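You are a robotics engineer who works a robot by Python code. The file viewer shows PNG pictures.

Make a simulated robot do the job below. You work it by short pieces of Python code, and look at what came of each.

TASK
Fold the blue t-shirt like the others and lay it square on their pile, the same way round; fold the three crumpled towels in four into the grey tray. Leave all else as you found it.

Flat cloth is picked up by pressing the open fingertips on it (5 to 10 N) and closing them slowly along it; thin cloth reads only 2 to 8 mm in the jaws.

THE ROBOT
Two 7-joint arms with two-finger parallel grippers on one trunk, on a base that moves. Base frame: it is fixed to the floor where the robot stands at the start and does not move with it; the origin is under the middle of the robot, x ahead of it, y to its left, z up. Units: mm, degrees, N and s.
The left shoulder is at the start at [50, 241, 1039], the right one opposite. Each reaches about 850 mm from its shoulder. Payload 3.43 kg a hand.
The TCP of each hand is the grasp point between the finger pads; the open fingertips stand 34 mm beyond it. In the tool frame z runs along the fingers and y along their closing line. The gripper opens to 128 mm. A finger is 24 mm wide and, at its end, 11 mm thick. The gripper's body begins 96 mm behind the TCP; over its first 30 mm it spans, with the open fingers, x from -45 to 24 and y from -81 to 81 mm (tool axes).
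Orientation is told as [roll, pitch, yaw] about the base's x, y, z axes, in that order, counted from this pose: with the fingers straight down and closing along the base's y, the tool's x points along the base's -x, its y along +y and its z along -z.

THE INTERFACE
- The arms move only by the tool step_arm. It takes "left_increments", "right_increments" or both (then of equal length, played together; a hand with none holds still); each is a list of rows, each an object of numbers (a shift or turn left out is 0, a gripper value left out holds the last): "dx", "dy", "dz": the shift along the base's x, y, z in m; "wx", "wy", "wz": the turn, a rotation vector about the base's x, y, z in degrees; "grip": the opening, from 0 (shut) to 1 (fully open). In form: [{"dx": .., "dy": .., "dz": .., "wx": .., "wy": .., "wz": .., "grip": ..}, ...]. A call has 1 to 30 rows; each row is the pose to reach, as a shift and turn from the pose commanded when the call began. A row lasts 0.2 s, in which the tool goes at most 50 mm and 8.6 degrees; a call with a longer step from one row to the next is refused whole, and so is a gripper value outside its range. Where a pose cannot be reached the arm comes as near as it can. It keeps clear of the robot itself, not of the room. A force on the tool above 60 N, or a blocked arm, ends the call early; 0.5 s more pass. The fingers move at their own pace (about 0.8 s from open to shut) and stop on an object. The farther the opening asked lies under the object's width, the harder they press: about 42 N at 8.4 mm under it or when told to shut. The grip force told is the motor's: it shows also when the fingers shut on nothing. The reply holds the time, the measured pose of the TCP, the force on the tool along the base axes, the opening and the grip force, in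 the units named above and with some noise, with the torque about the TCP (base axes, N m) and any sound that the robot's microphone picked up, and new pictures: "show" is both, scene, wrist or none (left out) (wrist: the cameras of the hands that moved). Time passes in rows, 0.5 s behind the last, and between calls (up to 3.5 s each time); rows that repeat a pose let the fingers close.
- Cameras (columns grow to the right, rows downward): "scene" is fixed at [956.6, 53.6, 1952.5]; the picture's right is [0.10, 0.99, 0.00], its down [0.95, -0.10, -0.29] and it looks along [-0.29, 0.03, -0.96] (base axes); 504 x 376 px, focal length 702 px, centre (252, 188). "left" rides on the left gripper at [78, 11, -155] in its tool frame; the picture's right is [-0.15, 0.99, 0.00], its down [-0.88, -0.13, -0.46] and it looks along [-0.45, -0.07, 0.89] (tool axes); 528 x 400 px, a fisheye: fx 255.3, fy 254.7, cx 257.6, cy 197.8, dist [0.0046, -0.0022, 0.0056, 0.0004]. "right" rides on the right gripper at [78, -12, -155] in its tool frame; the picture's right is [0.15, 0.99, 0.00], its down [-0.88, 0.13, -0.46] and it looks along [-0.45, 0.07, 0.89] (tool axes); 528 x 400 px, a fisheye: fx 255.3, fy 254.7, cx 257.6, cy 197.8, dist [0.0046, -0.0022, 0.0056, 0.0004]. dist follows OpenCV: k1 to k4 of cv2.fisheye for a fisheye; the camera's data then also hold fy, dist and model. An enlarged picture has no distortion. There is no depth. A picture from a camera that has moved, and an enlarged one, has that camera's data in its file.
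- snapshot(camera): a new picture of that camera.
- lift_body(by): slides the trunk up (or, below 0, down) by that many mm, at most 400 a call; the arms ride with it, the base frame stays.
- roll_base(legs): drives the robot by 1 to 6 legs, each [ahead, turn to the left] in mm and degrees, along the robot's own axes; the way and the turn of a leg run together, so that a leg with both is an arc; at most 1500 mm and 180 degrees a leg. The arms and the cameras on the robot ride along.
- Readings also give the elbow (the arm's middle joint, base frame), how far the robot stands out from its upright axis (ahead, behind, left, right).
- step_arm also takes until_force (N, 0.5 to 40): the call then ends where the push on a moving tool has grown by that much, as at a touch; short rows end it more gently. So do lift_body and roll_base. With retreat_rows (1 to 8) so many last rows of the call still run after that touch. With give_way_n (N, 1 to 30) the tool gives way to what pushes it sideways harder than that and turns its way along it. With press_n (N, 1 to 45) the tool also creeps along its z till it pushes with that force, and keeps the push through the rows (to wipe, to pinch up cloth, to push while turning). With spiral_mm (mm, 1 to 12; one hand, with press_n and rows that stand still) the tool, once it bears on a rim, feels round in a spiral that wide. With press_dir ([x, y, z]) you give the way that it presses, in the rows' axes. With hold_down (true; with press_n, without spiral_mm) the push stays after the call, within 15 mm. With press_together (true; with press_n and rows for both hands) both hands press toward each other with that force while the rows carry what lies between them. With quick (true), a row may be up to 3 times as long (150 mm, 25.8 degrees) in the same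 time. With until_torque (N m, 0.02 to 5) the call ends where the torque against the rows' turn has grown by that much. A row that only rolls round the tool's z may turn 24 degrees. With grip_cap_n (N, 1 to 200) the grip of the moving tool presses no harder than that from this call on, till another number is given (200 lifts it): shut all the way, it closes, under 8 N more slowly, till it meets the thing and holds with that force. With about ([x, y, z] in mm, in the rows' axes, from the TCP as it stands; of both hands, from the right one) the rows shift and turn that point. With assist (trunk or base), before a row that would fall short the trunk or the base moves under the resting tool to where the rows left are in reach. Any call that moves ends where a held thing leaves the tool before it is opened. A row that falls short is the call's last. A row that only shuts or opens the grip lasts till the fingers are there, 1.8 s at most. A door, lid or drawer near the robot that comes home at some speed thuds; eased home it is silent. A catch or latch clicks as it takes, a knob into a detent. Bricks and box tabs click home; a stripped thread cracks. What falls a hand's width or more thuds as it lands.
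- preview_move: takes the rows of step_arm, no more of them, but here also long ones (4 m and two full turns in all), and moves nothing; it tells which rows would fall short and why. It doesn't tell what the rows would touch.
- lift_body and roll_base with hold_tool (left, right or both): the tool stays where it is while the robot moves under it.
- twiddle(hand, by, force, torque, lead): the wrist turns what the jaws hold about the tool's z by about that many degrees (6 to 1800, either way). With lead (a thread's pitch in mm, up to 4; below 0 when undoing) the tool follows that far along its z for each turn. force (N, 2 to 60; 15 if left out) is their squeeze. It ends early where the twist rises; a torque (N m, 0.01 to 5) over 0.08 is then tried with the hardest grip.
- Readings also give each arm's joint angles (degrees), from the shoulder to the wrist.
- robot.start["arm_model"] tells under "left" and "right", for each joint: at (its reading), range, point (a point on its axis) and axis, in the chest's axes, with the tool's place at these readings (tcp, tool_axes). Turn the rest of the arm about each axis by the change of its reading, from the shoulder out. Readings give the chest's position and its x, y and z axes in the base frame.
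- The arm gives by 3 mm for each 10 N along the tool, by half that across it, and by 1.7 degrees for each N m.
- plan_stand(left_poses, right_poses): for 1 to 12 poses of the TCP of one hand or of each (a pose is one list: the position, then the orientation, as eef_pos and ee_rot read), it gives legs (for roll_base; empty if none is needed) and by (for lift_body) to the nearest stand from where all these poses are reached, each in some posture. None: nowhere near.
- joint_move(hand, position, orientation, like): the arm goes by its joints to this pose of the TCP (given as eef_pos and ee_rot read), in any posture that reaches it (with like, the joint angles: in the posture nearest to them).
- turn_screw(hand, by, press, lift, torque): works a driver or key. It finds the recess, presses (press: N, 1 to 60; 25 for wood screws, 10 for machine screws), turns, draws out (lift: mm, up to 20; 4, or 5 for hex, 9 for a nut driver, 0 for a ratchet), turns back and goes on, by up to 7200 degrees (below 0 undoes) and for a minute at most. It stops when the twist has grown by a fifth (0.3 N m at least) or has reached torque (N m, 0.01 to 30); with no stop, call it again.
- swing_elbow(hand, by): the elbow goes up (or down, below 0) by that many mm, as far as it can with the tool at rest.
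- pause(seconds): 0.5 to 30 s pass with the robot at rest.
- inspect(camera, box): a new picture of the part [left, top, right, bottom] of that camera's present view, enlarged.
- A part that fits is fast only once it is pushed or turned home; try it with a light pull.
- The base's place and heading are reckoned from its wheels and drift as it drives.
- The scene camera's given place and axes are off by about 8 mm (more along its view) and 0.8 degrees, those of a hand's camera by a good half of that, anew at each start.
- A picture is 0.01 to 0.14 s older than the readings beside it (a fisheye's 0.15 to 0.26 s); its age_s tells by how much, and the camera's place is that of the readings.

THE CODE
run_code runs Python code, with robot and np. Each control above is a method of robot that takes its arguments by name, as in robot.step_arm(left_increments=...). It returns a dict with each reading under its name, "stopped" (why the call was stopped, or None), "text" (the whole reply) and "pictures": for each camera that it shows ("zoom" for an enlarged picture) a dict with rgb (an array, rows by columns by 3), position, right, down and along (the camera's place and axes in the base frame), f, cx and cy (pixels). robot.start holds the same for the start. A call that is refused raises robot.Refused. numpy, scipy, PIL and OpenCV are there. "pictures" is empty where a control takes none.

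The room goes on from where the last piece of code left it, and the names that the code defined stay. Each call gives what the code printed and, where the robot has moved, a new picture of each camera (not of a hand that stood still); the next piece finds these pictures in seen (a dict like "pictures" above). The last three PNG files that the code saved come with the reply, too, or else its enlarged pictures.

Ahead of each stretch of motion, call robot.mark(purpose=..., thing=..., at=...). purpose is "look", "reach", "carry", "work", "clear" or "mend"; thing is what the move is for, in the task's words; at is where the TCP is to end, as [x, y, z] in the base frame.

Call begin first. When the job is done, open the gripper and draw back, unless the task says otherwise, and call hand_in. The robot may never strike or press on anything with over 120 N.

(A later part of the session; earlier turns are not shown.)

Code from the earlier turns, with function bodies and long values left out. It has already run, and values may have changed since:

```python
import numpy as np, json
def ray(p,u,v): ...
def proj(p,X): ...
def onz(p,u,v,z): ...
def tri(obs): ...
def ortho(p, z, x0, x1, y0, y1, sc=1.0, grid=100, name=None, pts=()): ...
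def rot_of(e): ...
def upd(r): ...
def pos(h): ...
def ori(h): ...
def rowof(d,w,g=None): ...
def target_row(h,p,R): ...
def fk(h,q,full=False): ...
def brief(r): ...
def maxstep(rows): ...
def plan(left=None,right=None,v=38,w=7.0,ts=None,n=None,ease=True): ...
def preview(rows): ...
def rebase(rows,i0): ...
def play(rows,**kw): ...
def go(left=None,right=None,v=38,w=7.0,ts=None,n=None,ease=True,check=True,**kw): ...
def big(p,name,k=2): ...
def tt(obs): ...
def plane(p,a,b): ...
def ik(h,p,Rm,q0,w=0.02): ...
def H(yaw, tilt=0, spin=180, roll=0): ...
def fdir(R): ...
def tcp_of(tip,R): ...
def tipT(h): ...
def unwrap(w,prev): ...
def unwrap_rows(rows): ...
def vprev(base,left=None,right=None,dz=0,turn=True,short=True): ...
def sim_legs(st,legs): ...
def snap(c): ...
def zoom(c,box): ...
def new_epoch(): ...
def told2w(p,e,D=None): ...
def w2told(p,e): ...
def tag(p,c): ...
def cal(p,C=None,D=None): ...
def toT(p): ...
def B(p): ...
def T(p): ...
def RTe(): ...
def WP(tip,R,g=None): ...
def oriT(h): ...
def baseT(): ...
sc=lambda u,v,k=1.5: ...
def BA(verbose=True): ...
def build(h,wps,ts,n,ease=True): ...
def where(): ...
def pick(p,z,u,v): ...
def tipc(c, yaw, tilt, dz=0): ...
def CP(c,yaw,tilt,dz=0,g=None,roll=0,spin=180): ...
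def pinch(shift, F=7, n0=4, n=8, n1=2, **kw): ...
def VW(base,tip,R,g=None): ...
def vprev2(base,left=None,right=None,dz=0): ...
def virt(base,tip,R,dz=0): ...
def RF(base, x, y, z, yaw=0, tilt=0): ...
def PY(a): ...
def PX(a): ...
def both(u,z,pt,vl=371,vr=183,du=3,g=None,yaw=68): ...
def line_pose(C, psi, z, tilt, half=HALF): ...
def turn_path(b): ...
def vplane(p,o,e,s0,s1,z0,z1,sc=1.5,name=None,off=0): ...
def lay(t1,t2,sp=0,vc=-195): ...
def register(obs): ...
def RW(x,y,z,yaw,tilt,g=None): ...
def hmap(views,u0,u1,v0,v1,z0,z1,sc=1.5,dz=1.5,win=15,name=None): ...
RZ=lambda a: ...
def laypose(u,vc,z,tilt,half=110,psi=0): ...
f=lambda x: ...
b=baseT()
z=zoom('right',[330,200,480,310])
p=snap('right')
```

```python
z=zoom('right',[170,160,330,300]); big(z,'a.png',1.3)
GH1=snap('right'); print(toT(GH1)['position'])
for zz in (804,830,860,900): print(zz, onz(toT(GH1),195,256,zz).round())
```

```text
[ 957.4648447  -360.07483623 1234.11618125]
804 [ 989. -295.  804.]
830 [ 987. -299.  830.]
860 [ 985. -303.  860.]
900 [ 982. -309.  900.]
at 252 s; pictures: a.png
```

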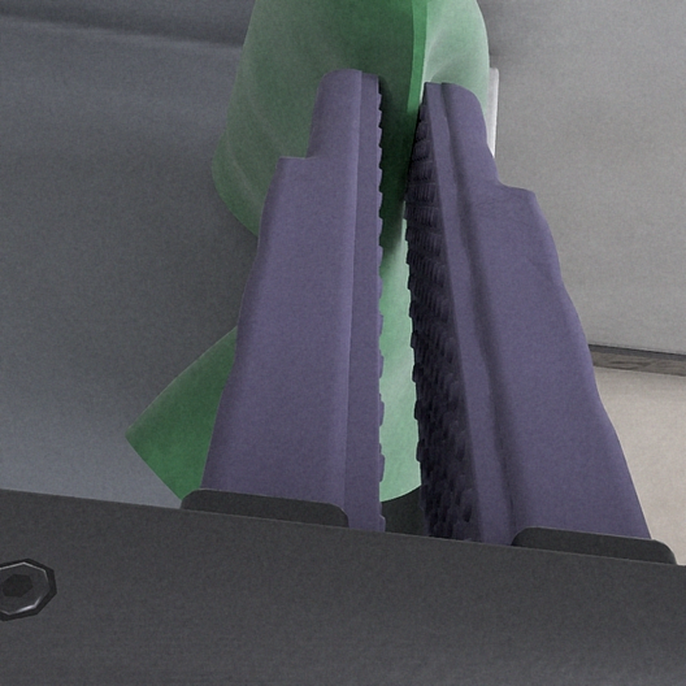

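```python
b=baseT()
for tilt,roll,yaw in [(30,0,0),(35,0,0),(40,0,0),(45,0,0),(40,15,0),(45,15,0),(35,0,-10)]:
    print(tilt,roll,yaw,vprev2(b,right=[(np.array([1035,-150,1062.]),H(0,23)),(np.array([1035,-260,960.]),H(0,30)),(np.array([1035,-378,838.]),H(yaw,tilt,180,roll))])[:160])
print(vprev2(b,right=[(np.array([1035,-150,1062.]),H(0,25))])[:160])
print(vprev2(b,right=[(np.array([1035,-150,1062.]),H(0,28))])[:160])
```

```text
30 0 0 right hand would fall short: row 3 (row 3: the arm is stretched; short by 82.0 mm and 0.0 degrees; no clear posture reaches the last pose from here; it does wit
35 0 0 right hand would fall short: row 3 (row 3: the arm is stretched; short by 59.0 mm and 1.0 degrees; no clear posture reaches the last pose from here; it does wit
40 0 0 right hand would fall short: row 3 (row 3: the arm is stretched; short by 30.0 mm and 2.0 degrees; no clear posture reaches the last pose from here; it does wit
45 0 0 every row is in reach
40 15 0 right hand would fall short: row 3 (row 3: the arm is stretched; short by 86.0 mm and 9.0 degrees; no clear posture reaches the last pose from here)
45 15 0 right hand would fall short: row 3 (row 3: joint 4 at its end; short by 66.0 mm and 7.0 degrees; no clear posture reaches the last pose from here)
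35 0 -10 right hand would fall short: row 3 (row 3: the arm is stretched; short by 28.0 mm and 2.0 degrees; no clear posture reaches the last pose from here; it does wit
every row is in reach
every row is in reach
at 252 s; pictures: scene
```

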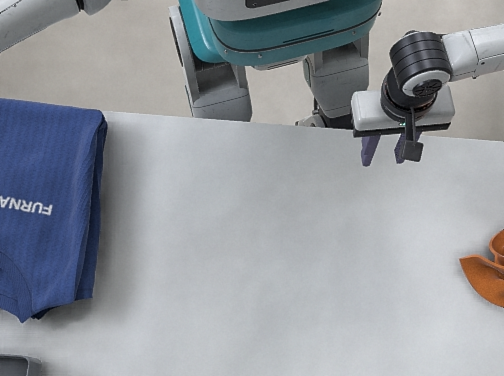

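```python
robot.mark(purpose='mend',thing='green towel: lay again with the ends even',at=[round(float(x)) for x in B(tcp_of(np.array([1035,-378,838.]),H(0,45)))])
r=go(right=[WP(np.array([1035,-260,1064.]),H(0,35)),WP(np.array([1035,-150,1060.]),H(0,25))],v=30)
where()
p=snap('right'); big(p,'a.png',2)
ortho(toT(p),825,880,1190,-400,-20,2.2,50,'b.png'); print(toT(p)['position'])
```

```text
time=254.5 | left_eef_pos=[611.0, 297.5, 963.5] | left_ee_rot=[-0.1, 4.8, -178.9] | left_wrist_force=[-0.2, 1.4, 0.8] | left_gripper_width=40.4 | right_eef_pos=[988.7, -314.7, 1091.0] | right_ee_rot=[0.0, 25.1, 170.4] | right_wrist_force=[1.9, 0.3, -2.9] | right_gripper_width=7.6 | right joints allow a turn about the tool's z of=[160.0, -180.0]
left tip [548.7 391.2 929.6] dir [ 0.08  0.02 -1.  ] w 40.4 F [-0.2, 1.4, 0.8] q [103.7, 26.8, -95.0, 123.1, -83.8, 84.2, 85.5]
right tip [1034.9 -150.  1060.2] dir [ 0.42  0.   -0.91] w 7.6 F [1.9, 0.3, -2.9] q [109.2, 57.8, -92.2, 45.2, -96.1, 82.3, 7.3]
base [247.2 214.2  21. ] chest z 1157.9
[1022.84292885 -137.07287182 1258.51099808]
at 255 s; pictures: scene, right, a.png, b.png
```

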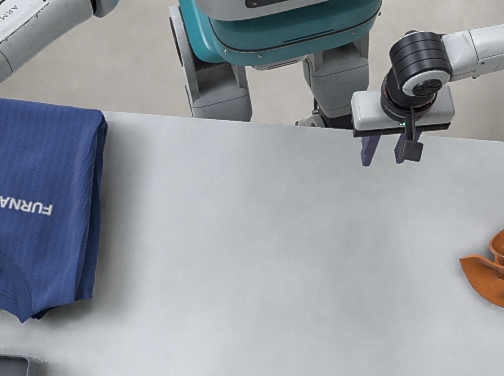

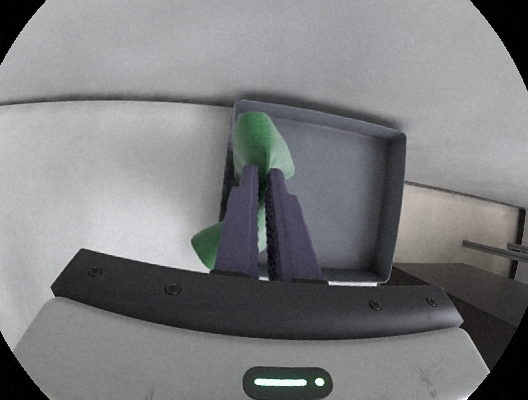

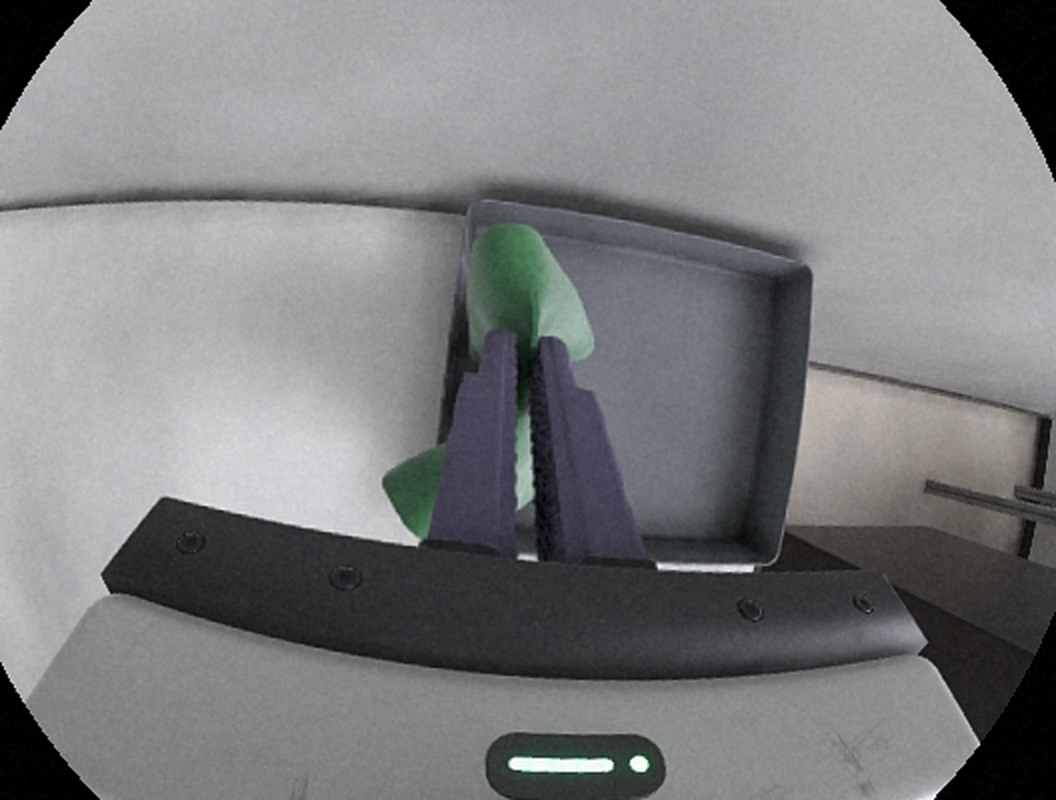

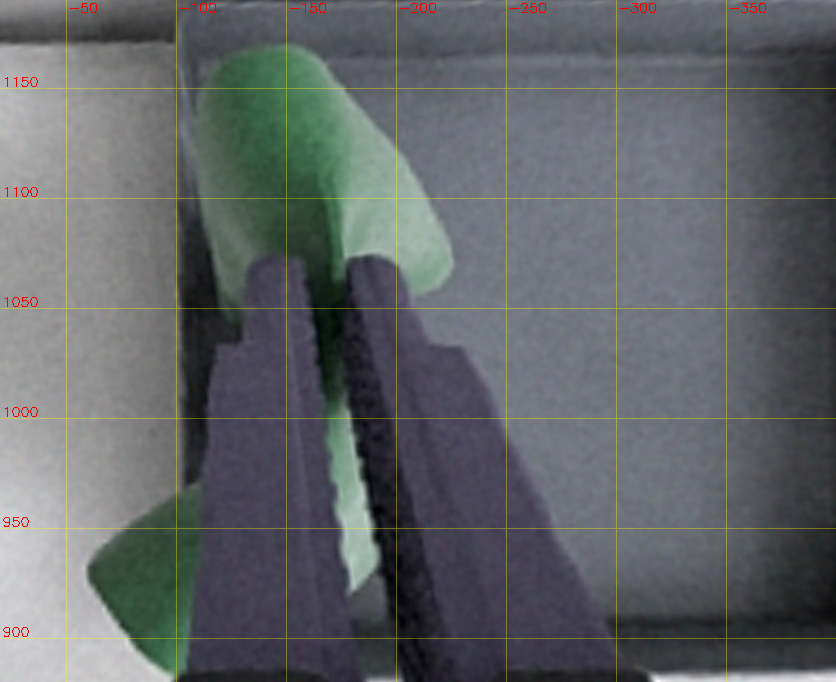

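```python
A=np.array
r=go(right=[WP(A([1035,-135,1118.]),H(0,26)),WP(A([1035,-70,1128.]),H(0,25)),WP(A([1035,-15,1100.]),H(0,25)),WP(A([1035,-30,1066.]),H(0,25)),WP(A([1035,-110,1048.]),H(0,26)),WP(A([1035,-200,1005.]),H(0,30)),WP(A([1035,-280,950.]),H(0,37))],v=24)
where()
p=snap('right'); big(p,'a.png',2)
ortho(toT(p),830,880,1190,-420,-40,2.2,50,'b.png'); print(toT(p)['position'])
```

```text
time=263.4 | left_eef_pos=[611.0, 297.6, 963.5] | left_ee_rot=[-0.1, 4.8, -178.9] | left_wrist_force=[0.0, 1.1, 1.0] | left_gripper_width=40.4 | right_eef_pos=[960.9, -442.0, 978.2] | right_ee_rot=[0.1, 36.9, 170.6] | right_wrist_force=[1.8, -3.5, -0.6] | right_gripper_width=7.6 | right joints allow a turn about the tool's z of=[170.0, -160.0]
left tip [548.7 391.3 929.6] dir [ 0.08  0.02 -1.  ] w 40.4 F [0.0, 1.1, 1.0] q [103.8, 26.8, -94.9, 123.0, -83.8, 84.2, 85.5]
right tip [1034.7 -280.1  951. ] dir [ 0.6  0.  -0.8] w 7.6 F [1.8, -3.5, -0.6] q [91.9, 76.3, -90.4, 51.2, -87.3, 54.6, -5.5]
base [247.2 214.2  21. ] chest z 1157.4
[ 982.8625737  -267.20595888 1142.4136306 ]
at 264 s; pictures: scene, right, a.png, b.png
```

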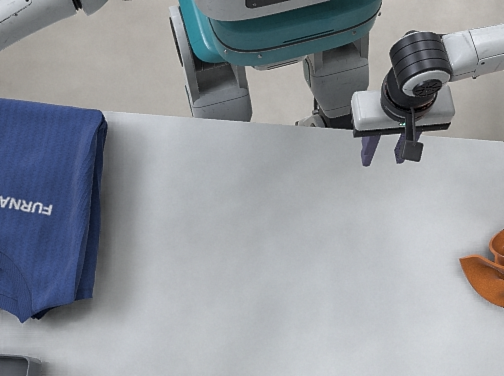

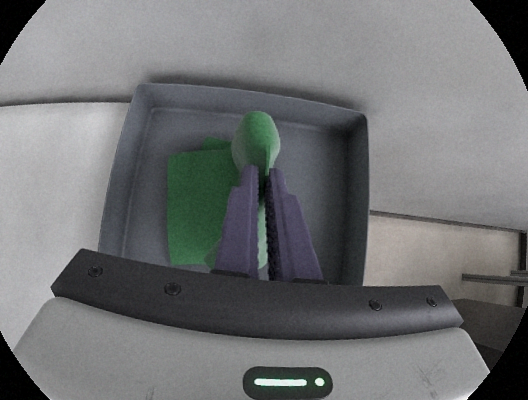

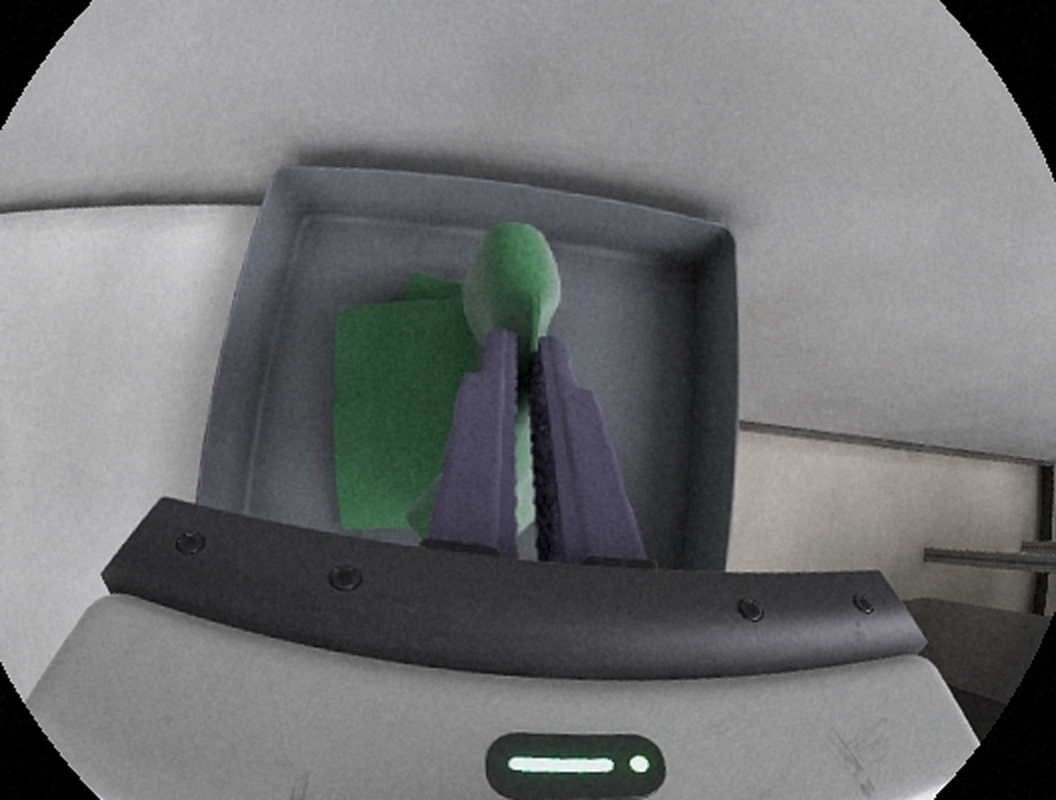

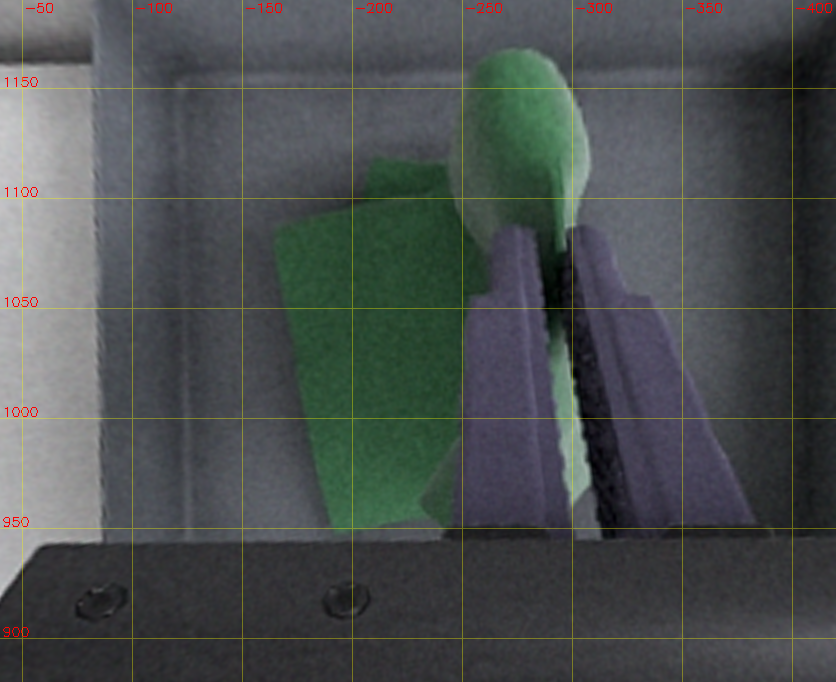

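```python
b=baseT()
for u in (1030,1015):
  for v0 in (-430,-460):
    for yaw,tilt,roll in [(0,45,0),(0,55,0),(0,45,-15),(0,45,-25),(-10,45,-10),(0,35,-25)]:
        t=vprev2(b,right=[(A([u,-300,1060.]),H(0,42)),(A([u,v0+40,1122.]),H(yaw,tilt,180,roll)),(A([u,v0,1110.]),H(yaw,tilt,180,roll)),(A([u,v0,1060.]),H(yaw,tilt,180,roll)),(A([u,-278,950.]),H(0,37))])
        print(u,v0,yaw,tilt,roll,t[:130])
```

```text
1030 -430 0 45 0 right hand would fall short: row 2, 3, 4, 5 (row 2: the arm is stretched; short by 21.0 mm and 1.0 degrees; another posture of the
1030 -430 0 55 0 right hand would fall short: row 3 (row 3: the arm is stretched; short by 11.0 mm and 0.0 degrees; another posture of the arm reac
1030 -430 0 45 -15 right hand would fall short: row 3 (row 3: the arm is stretched; short by 3.0 mm and 0.0 degrees; another posture of the arm reach
1030 -430 0 45 -25 every row is in reach
1030 -430 -10 45 -10 every row is in reach
1030 -430 0 35 -25 right hand would fall short: row 3 (row 3: the arm is stretched; short by 16.0 mm and 0.0 degrees; another posture of the arm reac
1030 -460 0 45 0 right hand would fall short: row 2, 3, 4, 5 (row 2: the arm is stretched; short by 52.0 mm and 1.0 degrees; another posture of the
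1030 -460 0 55 0 right hand would fall short: row 2, 3, 4 (row 2: the arm is stretched; short by 5.0 mm and 0.0 degrees; another posture of the arm
1030 -460 0 45 -15 right hand would fall short: row 3, 4 (row 3: the arm is stretched; short by 38.0 mm and 0.0 degrees; another posture of the arm r
1030 -460 0 45 -25 every row is in reach
1030 -460 -10 45 -10 right hand would fall short: row 3, 4 (row 3: the arm is stretched; short by 32.0 mm and 0.0 degrees; another posture of the arm r
1030 -460 0 35 -25 right hand would fall short: row 2, 3, 4 (row 2: joint 4 at its end; short by 12.0 mm and 2.0 degrees; another posture of the arm 
1015 -430 0 45 0 right hand would fall short: row 3, 4 (row 3: the arm is stretched; short by 43.0 mm and 0.0 degrees; another posture of the arm r
1015 -430 0 55 0 every row is in reach
1015 -430 0 45 -15 every row is in reach
1015 -430 0 45 -25 every row is in reach
1015 -430 -10 45 -10 every row is in reach
1015 -430 0 35 -25 every row is in reach
1015 -460 0 45 0 right hand would fall short: row 2, 3, 4, 5 (row 2: the arm is stretched; short by 33.0 mm and 1.0 degrees; another posture of the
1015 -460 0 55 0 right hand would fall short: row 3, 4 (row 3: the arm is stretched; short by 29.0 mm and 0.0 degrees; another posture of the arm r
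1015 -460 0 45 -15 right hand would fall short: row 3 (row 3: the arm is stretched; short by 16.0 mm and 0.0 degrees; another posture of the arm reac
1015 -460 0 45 -25 every row is in reach
1015 -460 -10 45 -10 right hand would fall short: row 3 (row 3: the arm is stretched; short by 11.0 mm and 0.0 degrees; another posture of the arm reac
1015 -460 0 35 -25 right hand would fall short: row 3 (row 3: joint 4 at its end; short by 25.0 mm and 0.0 degrees; another posture of the arm reache
at 264 s; pictures: scene
```

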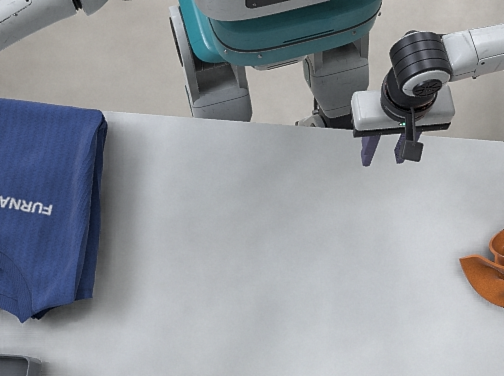

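```python
robot.mark(purpose='mend',thing='green towel: lay again with the ends even',at=[round(float(x)) for x in B(tcp_of(np.array([1035,-160,835.]),H(0,27,180,-25)))])
r=go(right=[WP(A([1033,-285,1035.]),H(0,41,180,-8)),WP(A([1030,-340,1112.]),H(0,45,180,-18)),WP(A([1028,-415,1124.]),H(0,45,180,-25)),WP(A([1028,-458,1102.]),H(0,45,180,-25)),WP(A([1028,-452,1064.]),H(0,45,180,-25)),WP(A([1030,-395,1038.]),H(0,42,180,-25)),WP(A([1033,-330,998.]),H(0,36,180,-25)),WP(A([1035,-275,945.]),H(0,31,180,-25))],v=26)
where()
p=snap('right'); big(p,'a.png',2)
ortho(toT(p),812,880,1190,-440,-60,2.2,50,'b.png'); print(toT(p)['position'])
```

```text
time=269.2 | left_eef_pos=[611.0, 297.5, 963.5] | left_ee_rot=[-0.1, 4.8, -178.9] | left_wrist_force=[-0.1, 2.2, 0.8] | left_gripper_width=40.4 | right_eef_pos=[967.7, -424.6, 970.4] | right_ee_rot=[28.6, 28.0, -175.2] | right_wrist_force=[-0.6, -1.8, -2.8] | right_gripper_width=7.2 | right joints allow a turn about the tool's z of=[160.0, -180.0]
left tip [548.7 391.2 929.6] dir [ 0.08  0.02 -1.  ] w 40.4 F [-0.1, 2.2, 0.8] q [103.7, 26.8, -94.9, 123.0, -83.8, 84.2, 85.5]
right tip [1035.7 -274.1  944. ] dir [ 0.52 -0.36 -0.78] w 7.2 F [-0.6, -1.8, -2.8] q [93.5, 70.6, -96.1, 61.6, -118.7, 62.6, 12.8]
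base [247.2 214.2  21. ] chest z 1157.6
[1002.67514793 -179.70940898 1116.304917  ]
at 269 s; pictures: scene, right, a.png, b.png
```

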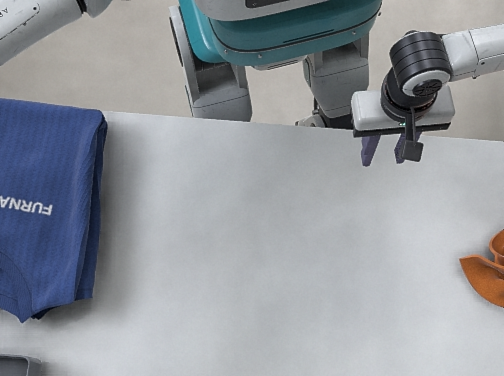

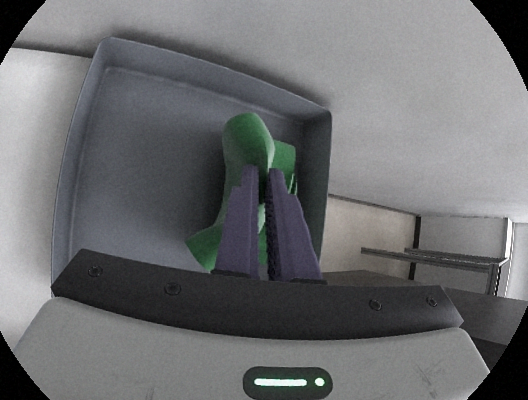

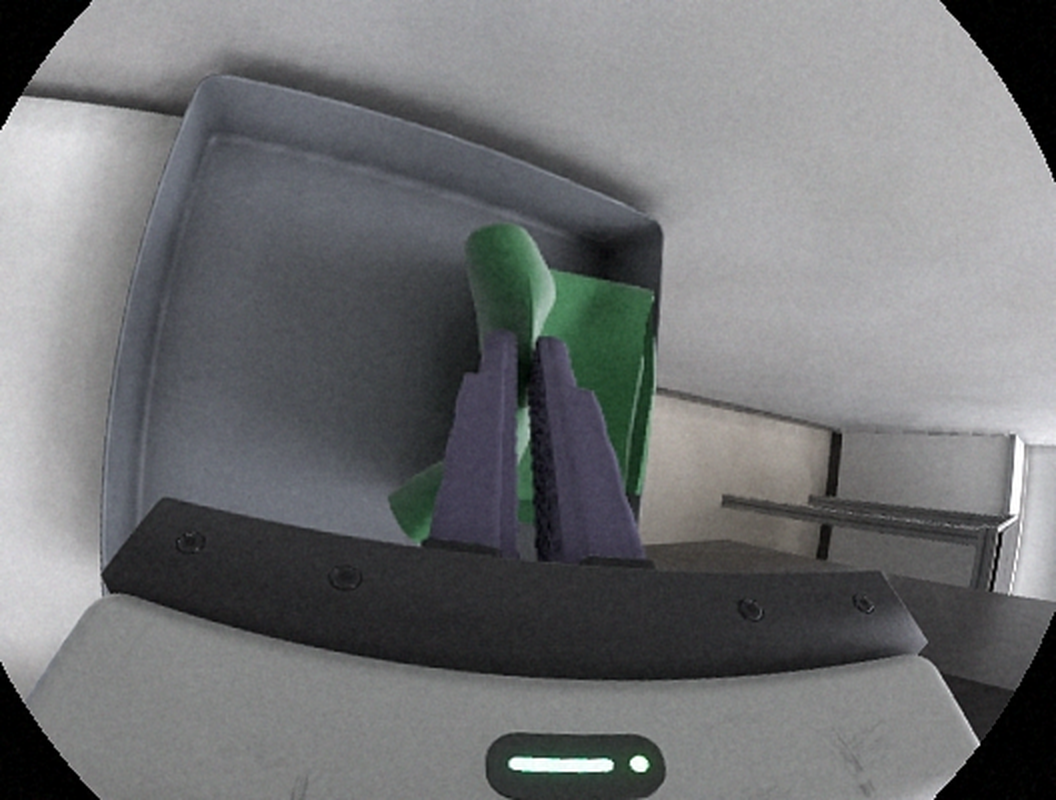

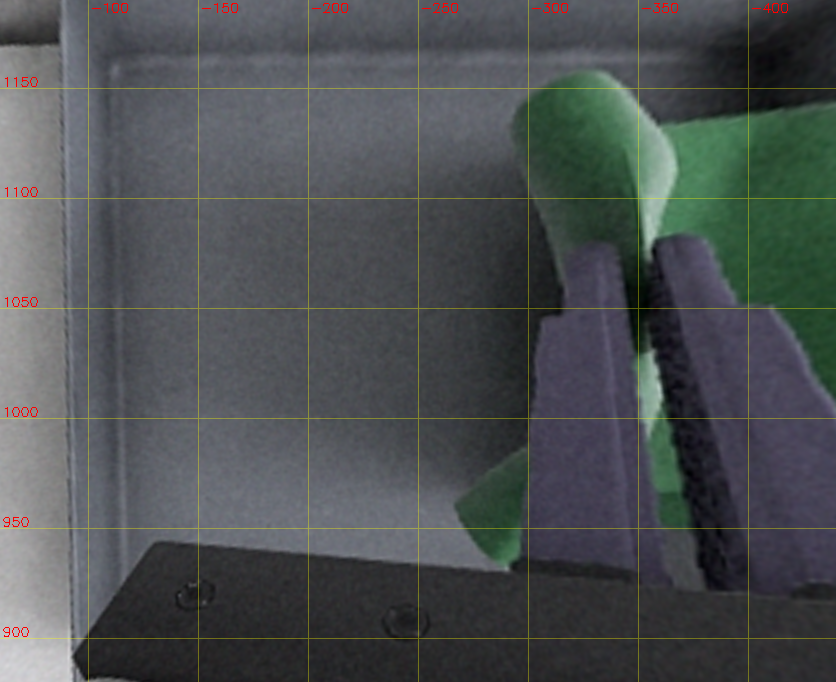

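```python
r=go(right=[WP(A([1036,-225,910.]),H(0,28,180,-25)),WP(A([1037,-178,872.]),H(0,26,180,-22))],v=22)
where()
p=snap('right'); big(p,'a.png',2)
ortho(toT(p),812,880,1190,-440,-60,2.2,50,'b.png'); print(toT(p)['position'])
```

```text
time=272.1 | left_eef_pos=[611.0, 297.5, 963.5] | left_ee_rot=[-0.1, 4.8, -178.9] | left_wrist_force=[-0.3, 2.4, 0.6] | left_gripper_width=40.4 | right_eef_pos=[987.1, -331.9, 900.8] | right_ee_rot=[24.3, 23.8, -179.2] | right_wrist_force=[0.2, -1.1, -1.2] | right_gripper_width=7.2 | right joints allow a turn about the tool's z of=[150.0, -200.0]
left tip [548.7 391.2 929.6] dir [ 0.08  0.02 -1.  ] w 40.4 F [-0.3, 2.4, 0.6] q [103.7, 26.8, -94.9, 123.1, -83.8, 84.2, 85.5]
right tip [1036.6 -178.7  872.4] dir [ 0.44 -0.34 -0.83] w 7.2 F [0.2, -1.1, -1.2] q [86.4, 60.1, -96.5, 60.4, -118.0, 65.4, 25.2]
base [247.2 214.2  21. ] chest z 1157.6
[1022.04046986  -92.43557801 1051.31403286]
at 272 s; pictures: scene, right, a.png, b.png
```

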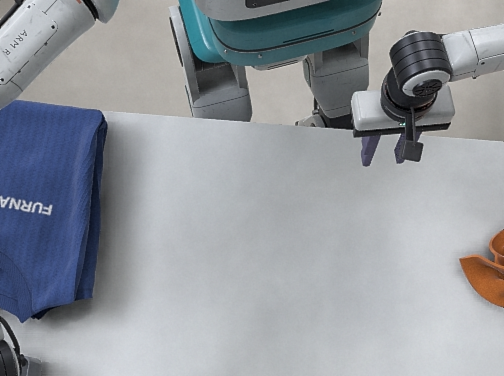

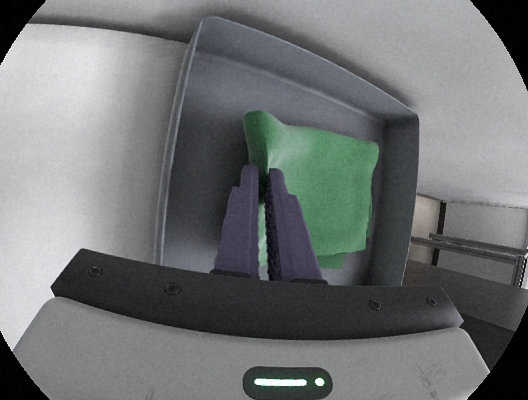

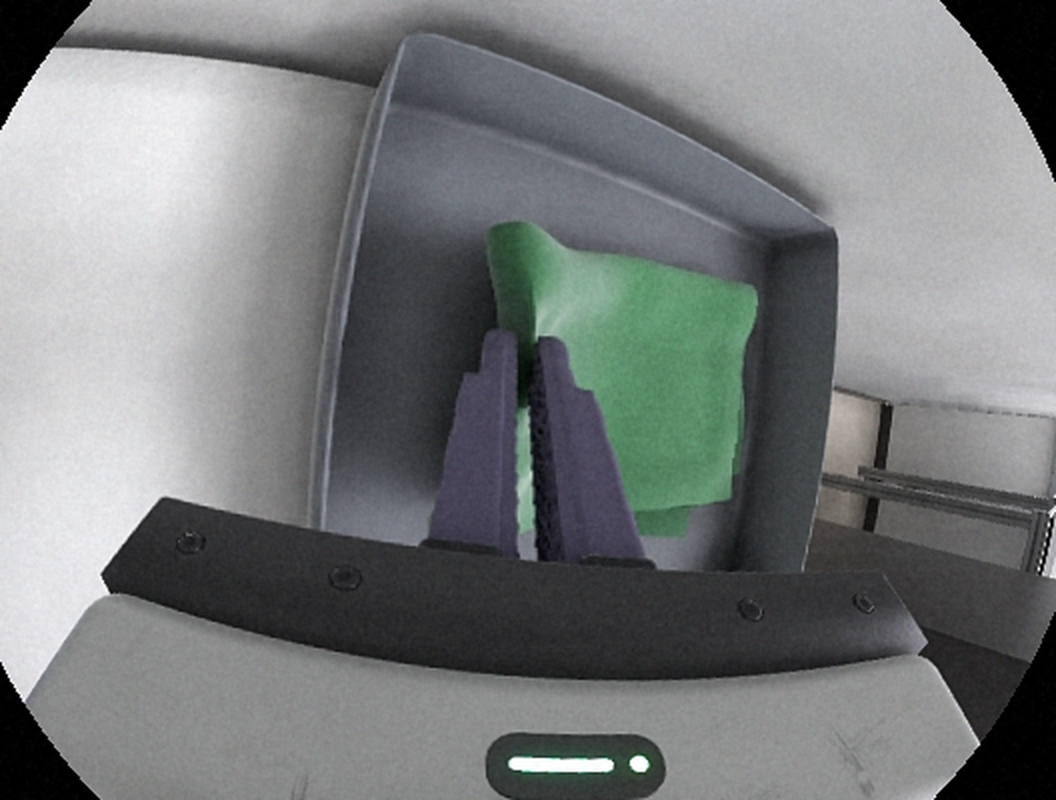

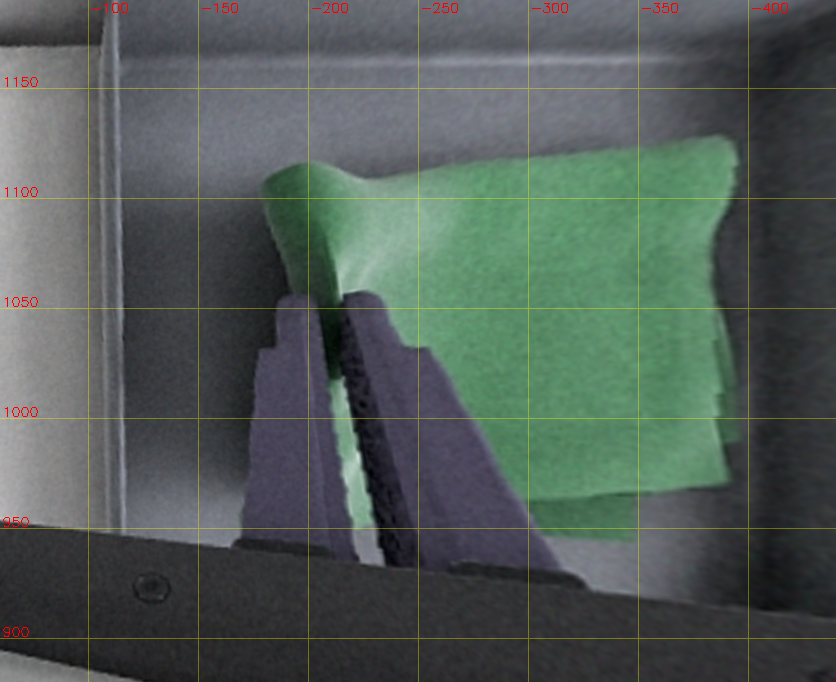

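```python
z=zoom('right',[305,195,395,285]); big(z,'a.png',1.2)
z2=zoom('right',[300,125,400,225]); big(z2,'b.png',1.2)
print(z['rgb'].shape)
```

```text
(528, 528, 3)
at 272 s; pictures: a.png, b.png
```

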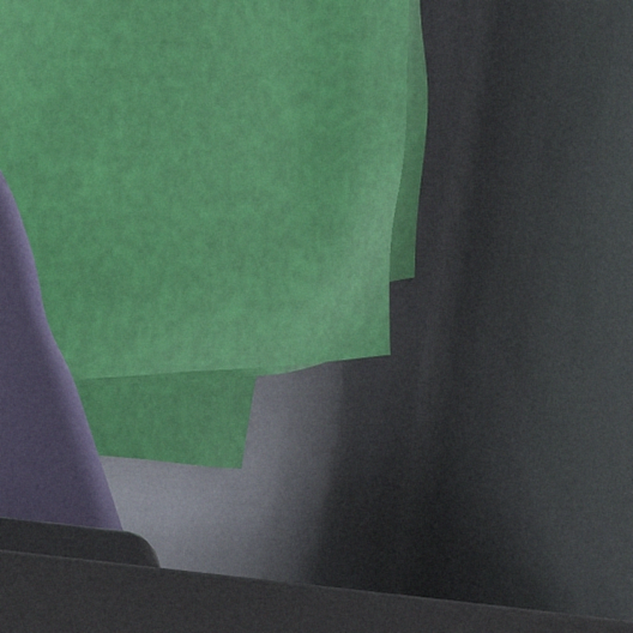

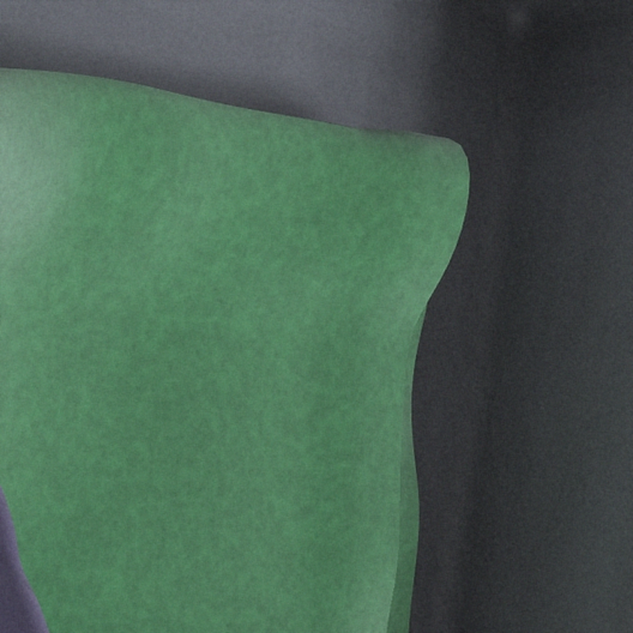

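```python
r=go(right=[WP(A([1037,-158,866.]),H(0,26,180,-20)),WP(A([1037,-150,838.]),H(0,26,180,-14))],v=16)
where()
p=snap('right'); big(p,'a.png',2)
ortho(toT(p),815,880,1190,-440,-60,2.2,50,'b.png'); print(toT(p)['position'])
```

```text
time=273.3 | left_eef_pos=[611.0, 297.6, 963.5] | left_ee_rot=[-0.1, 4.8, -178.9] | left_wrist_force=[-0.3, 2.3, 0.3] | left_gripper_width=40.4 | right_eef_pos=[991.8, -307.7, 868.1] | right_ee_rot=[15.2, 25.3, 176.9] | right_wrist_force=[1.6, -1.7, -1.4] | right_gripper_width=7.2 | right joints allow a turn about the tool's z of=[150.0, -200.0]
left tip [548.7 391.3 929.6] dir [ 0.08  0.02 -1.  ] w 40.4 F [-0.3, 2.3, 0.3] q [103.7, 26.8, -94.9, 123.1, -83.8, 84.2, 85.5]
right tip [1037.3 -149.8  838.4] dir [ 0.44 -0.21 -0.87] w 7.2 F [1.6, -1.7, -1.4] q [82.0, 59.6, -93.8, 58.7, -111.9, 59.7, 25.6]
base [247.2 214.2  21. ] chest z 1157.7
[1021.96534415  -90.25887109 1027.87299039]
at 273 s; pictures: scene, right, a.png, b.png
```

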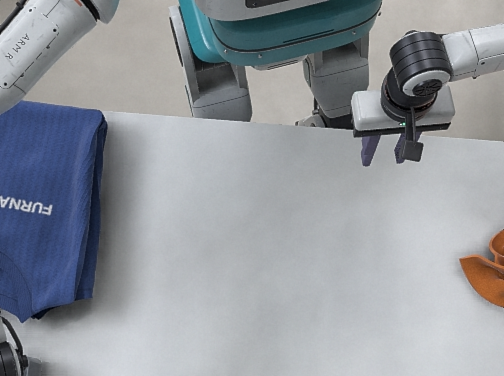

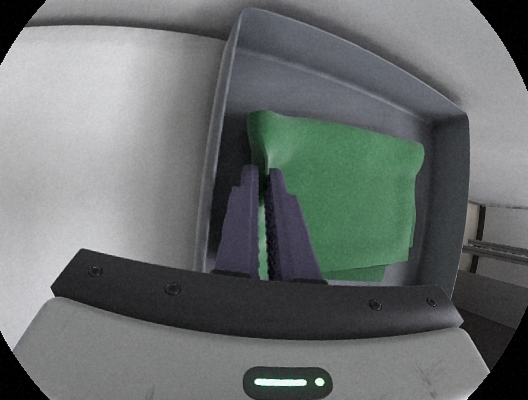

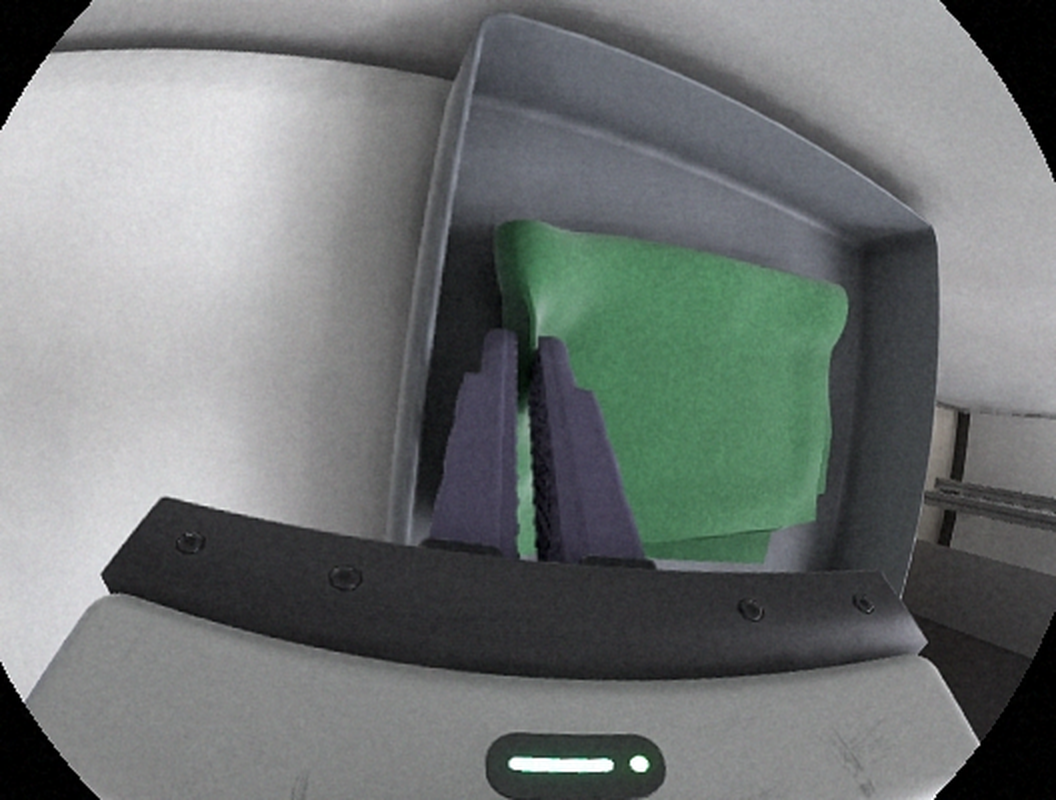

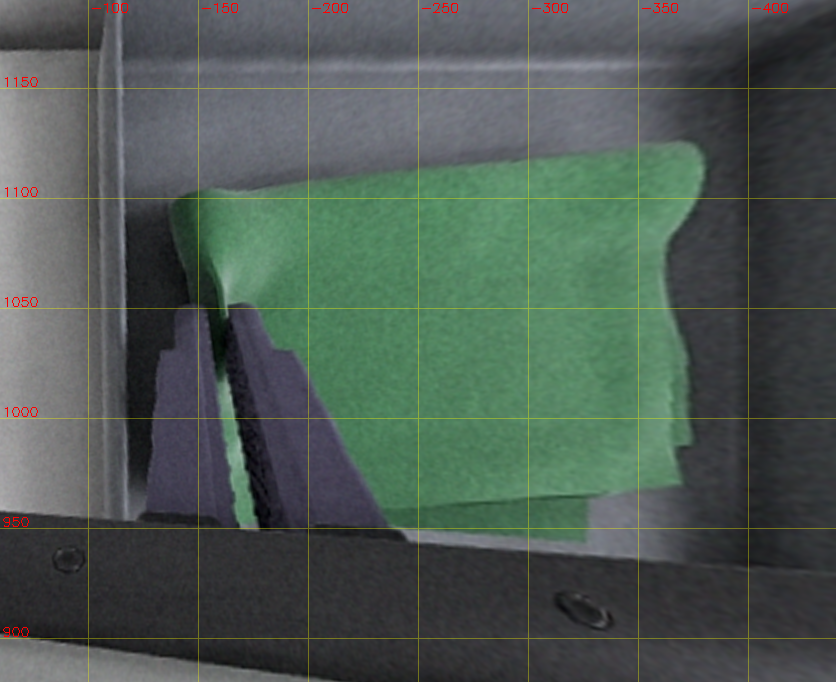

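```python
robot.mark(purpose='mend',thing='green towel: draw the top half square',at=[round(float(x)) for x in B(tcp_of(np.array([1000,-166,826.]),H(0,25)))])
r=go(right=[WP(A([1037,-157,842.]),H(0,26,180,-6),34),WP(A([1030,-164,852.]),H(0,25,180,2),60),WP(A([1000,-166,846.]),H(0,24,180,6),68)],v=10,w=4)
where()
p=snap('right'); big(p,'a.png',2)
ortho(toT(p),818,880,1190,-440,-60,2.2,50,'b.png'); print(toT(p)['position']); GA=p
```

```text
time=275.9 | left_eef_pos=[611.0, 297.6, 963.5] | left_ee_rot=[-0.1, 4.8, -178.9] | left_wrist_force=[-0.5, 2.4, 0.3] | left_gripper_width=40.4 | right_eef_pos=[951.5, -327.4, 876.2] | right_ee_rot=[-6.2, 23.9, 167.7] | right_wrist_force=[3.1, -2.4, -0.1] | right_gripper_width=67.2 | right joints allow a turn about the tool's z of=[160.0, -180.0]
left tip [548.7 391.3 929.6] dir [ 0.08  0.02 -1.  ] w 40.4 F [-0.5, 2.4, 0.3] q [103.7, 26.8, -94.9, 123.0, -83.8, 84.2, 85.5]
right tip [ 999.7 -165.7  845.3] dir [ 0.41  0.09 -0.91] w 67.2 F [3.1, -2.4, -0.1] q [77.3, 71.1, -85.1, 60.3, -88.9, 57.3, 10.9]
base [247.2 214.2  21. ] chest z 1157.6
[ 991.53788117 -172.12586865 1044.01380503]
at 276 s; pictures: scene, right, a.png, b.png
```

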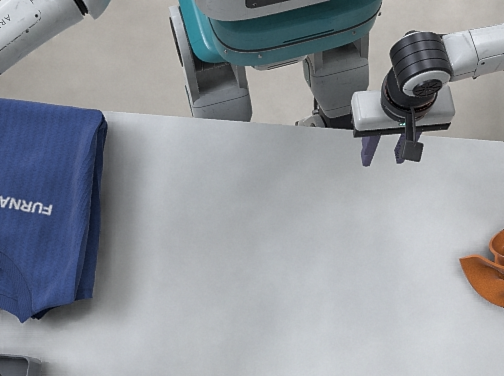

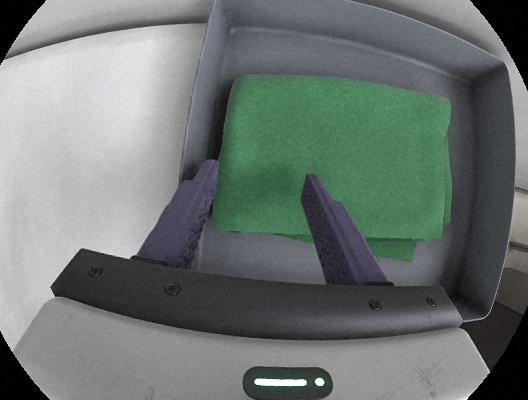

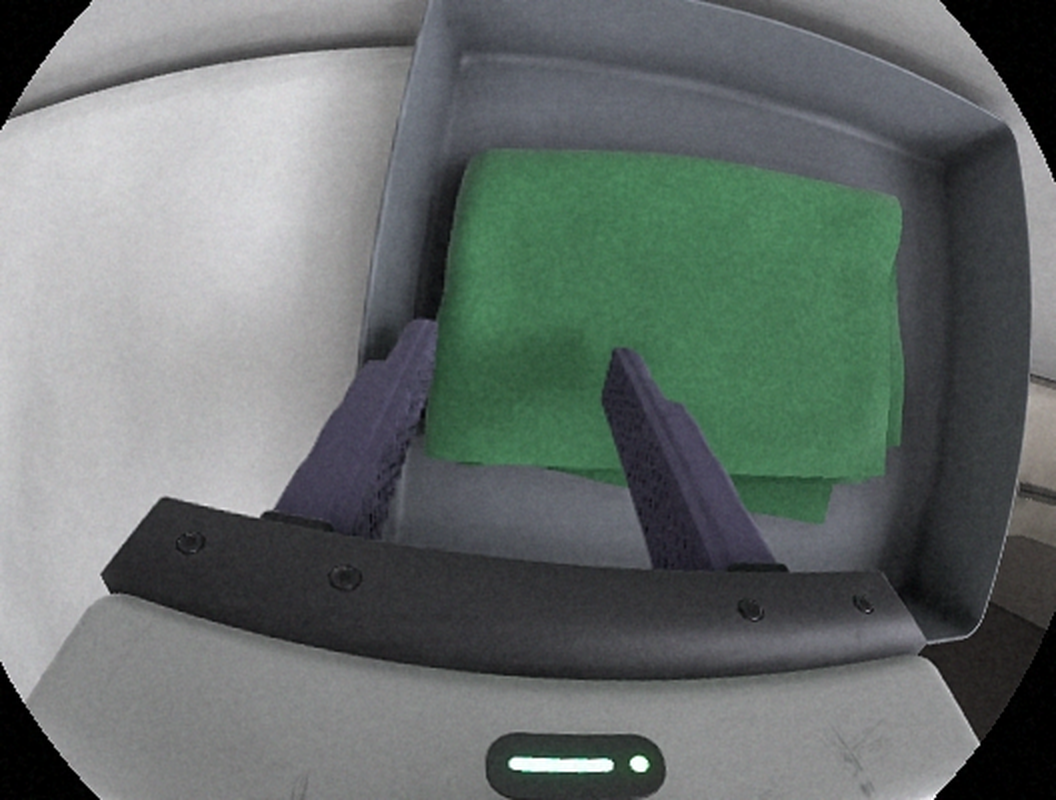

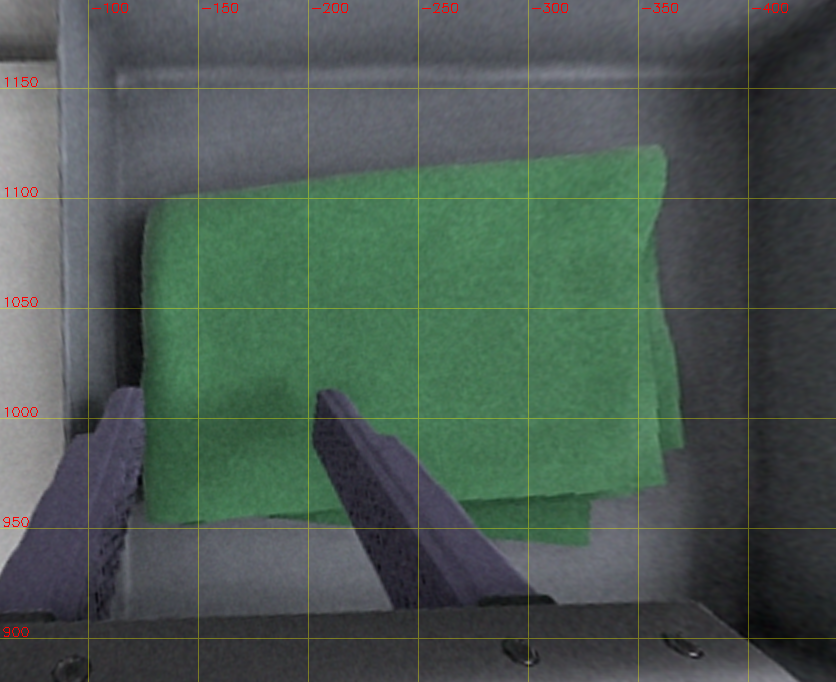

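```python
r=go(right=[WP(A([998,-161,829.]),H(0,24,180,7),68)],v=10,w=4)
r=pinch({'right':(0,-29)},F=4,n0=3)
where()
p=snap('right'); big(p,'a.png',2)
ortho(toT(p),818,880,1190,-440,-60,2.2,50,'b.png'); print(toT(p)['position'])
```

```text
time=277.4 | left_eef_pos=[610.9, 297.5, 963.5] | left_ee_rot=[-0.1, 4.8, -178.9] | left_wrist_force=[-0.5, 2.3, 0.4] | left_gripper_width=40.4 | right_eef_pos=[950.5, -323.1, 860.6] | right_ee_rot=[-7.9, 23.6, 167.4] | right_wrist_force=[2.1, -2.7, 0.1] | right_gripper_width=67.2 | right joints allow a turn about the tool's z of=[160.0, -180.0]
time=280.3 | left_eef_pos=[610.5, 298.0, 963.6] | left_ee_rot=[-0.1, 4.8, -178.9] | left_wrist_force=[-0.3, 2.2, 0.3] | left_gripper_width=40.4 | right_eef_pos=[946.9, -349.8, 855.5] | right_ee_rot=[-8.1, 23.8, 167.2] | right_wrist_force=[0.4, 1.3, 4.6] | right_gripper_width=8.4 | left_mean force=[-0.41, 2.27, 0.27] | right_mean force=[1.07, 0.58, 3.66] | right joints allow a turn about the tool's z of=[170.0, -170.0]
left tip [548.1 391.7 929.7] dir [ 0.08  0.02 -1.  ] w 40.4 F [-0.3, 2.2, 0.3] q [103.7, 26.8, -94.9, 123.1, -83.8, 84.2, 85.5]
right tip [ 998.9 -187.5  824.7] dir [ 0.41  0.12 -0.91] w 8.4 F [0.4, 1.3, 4.6] q [73.2, 70.5, -83.5, 53.7, -82.4, 54.9, 2.6]
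base [247.2 214.2  21. ] chest z 1157.7
[ 990.84270491 -200.25262603 1023.0734002 ]
at 280 s; pictures: scene, right, a.png, b.png
```

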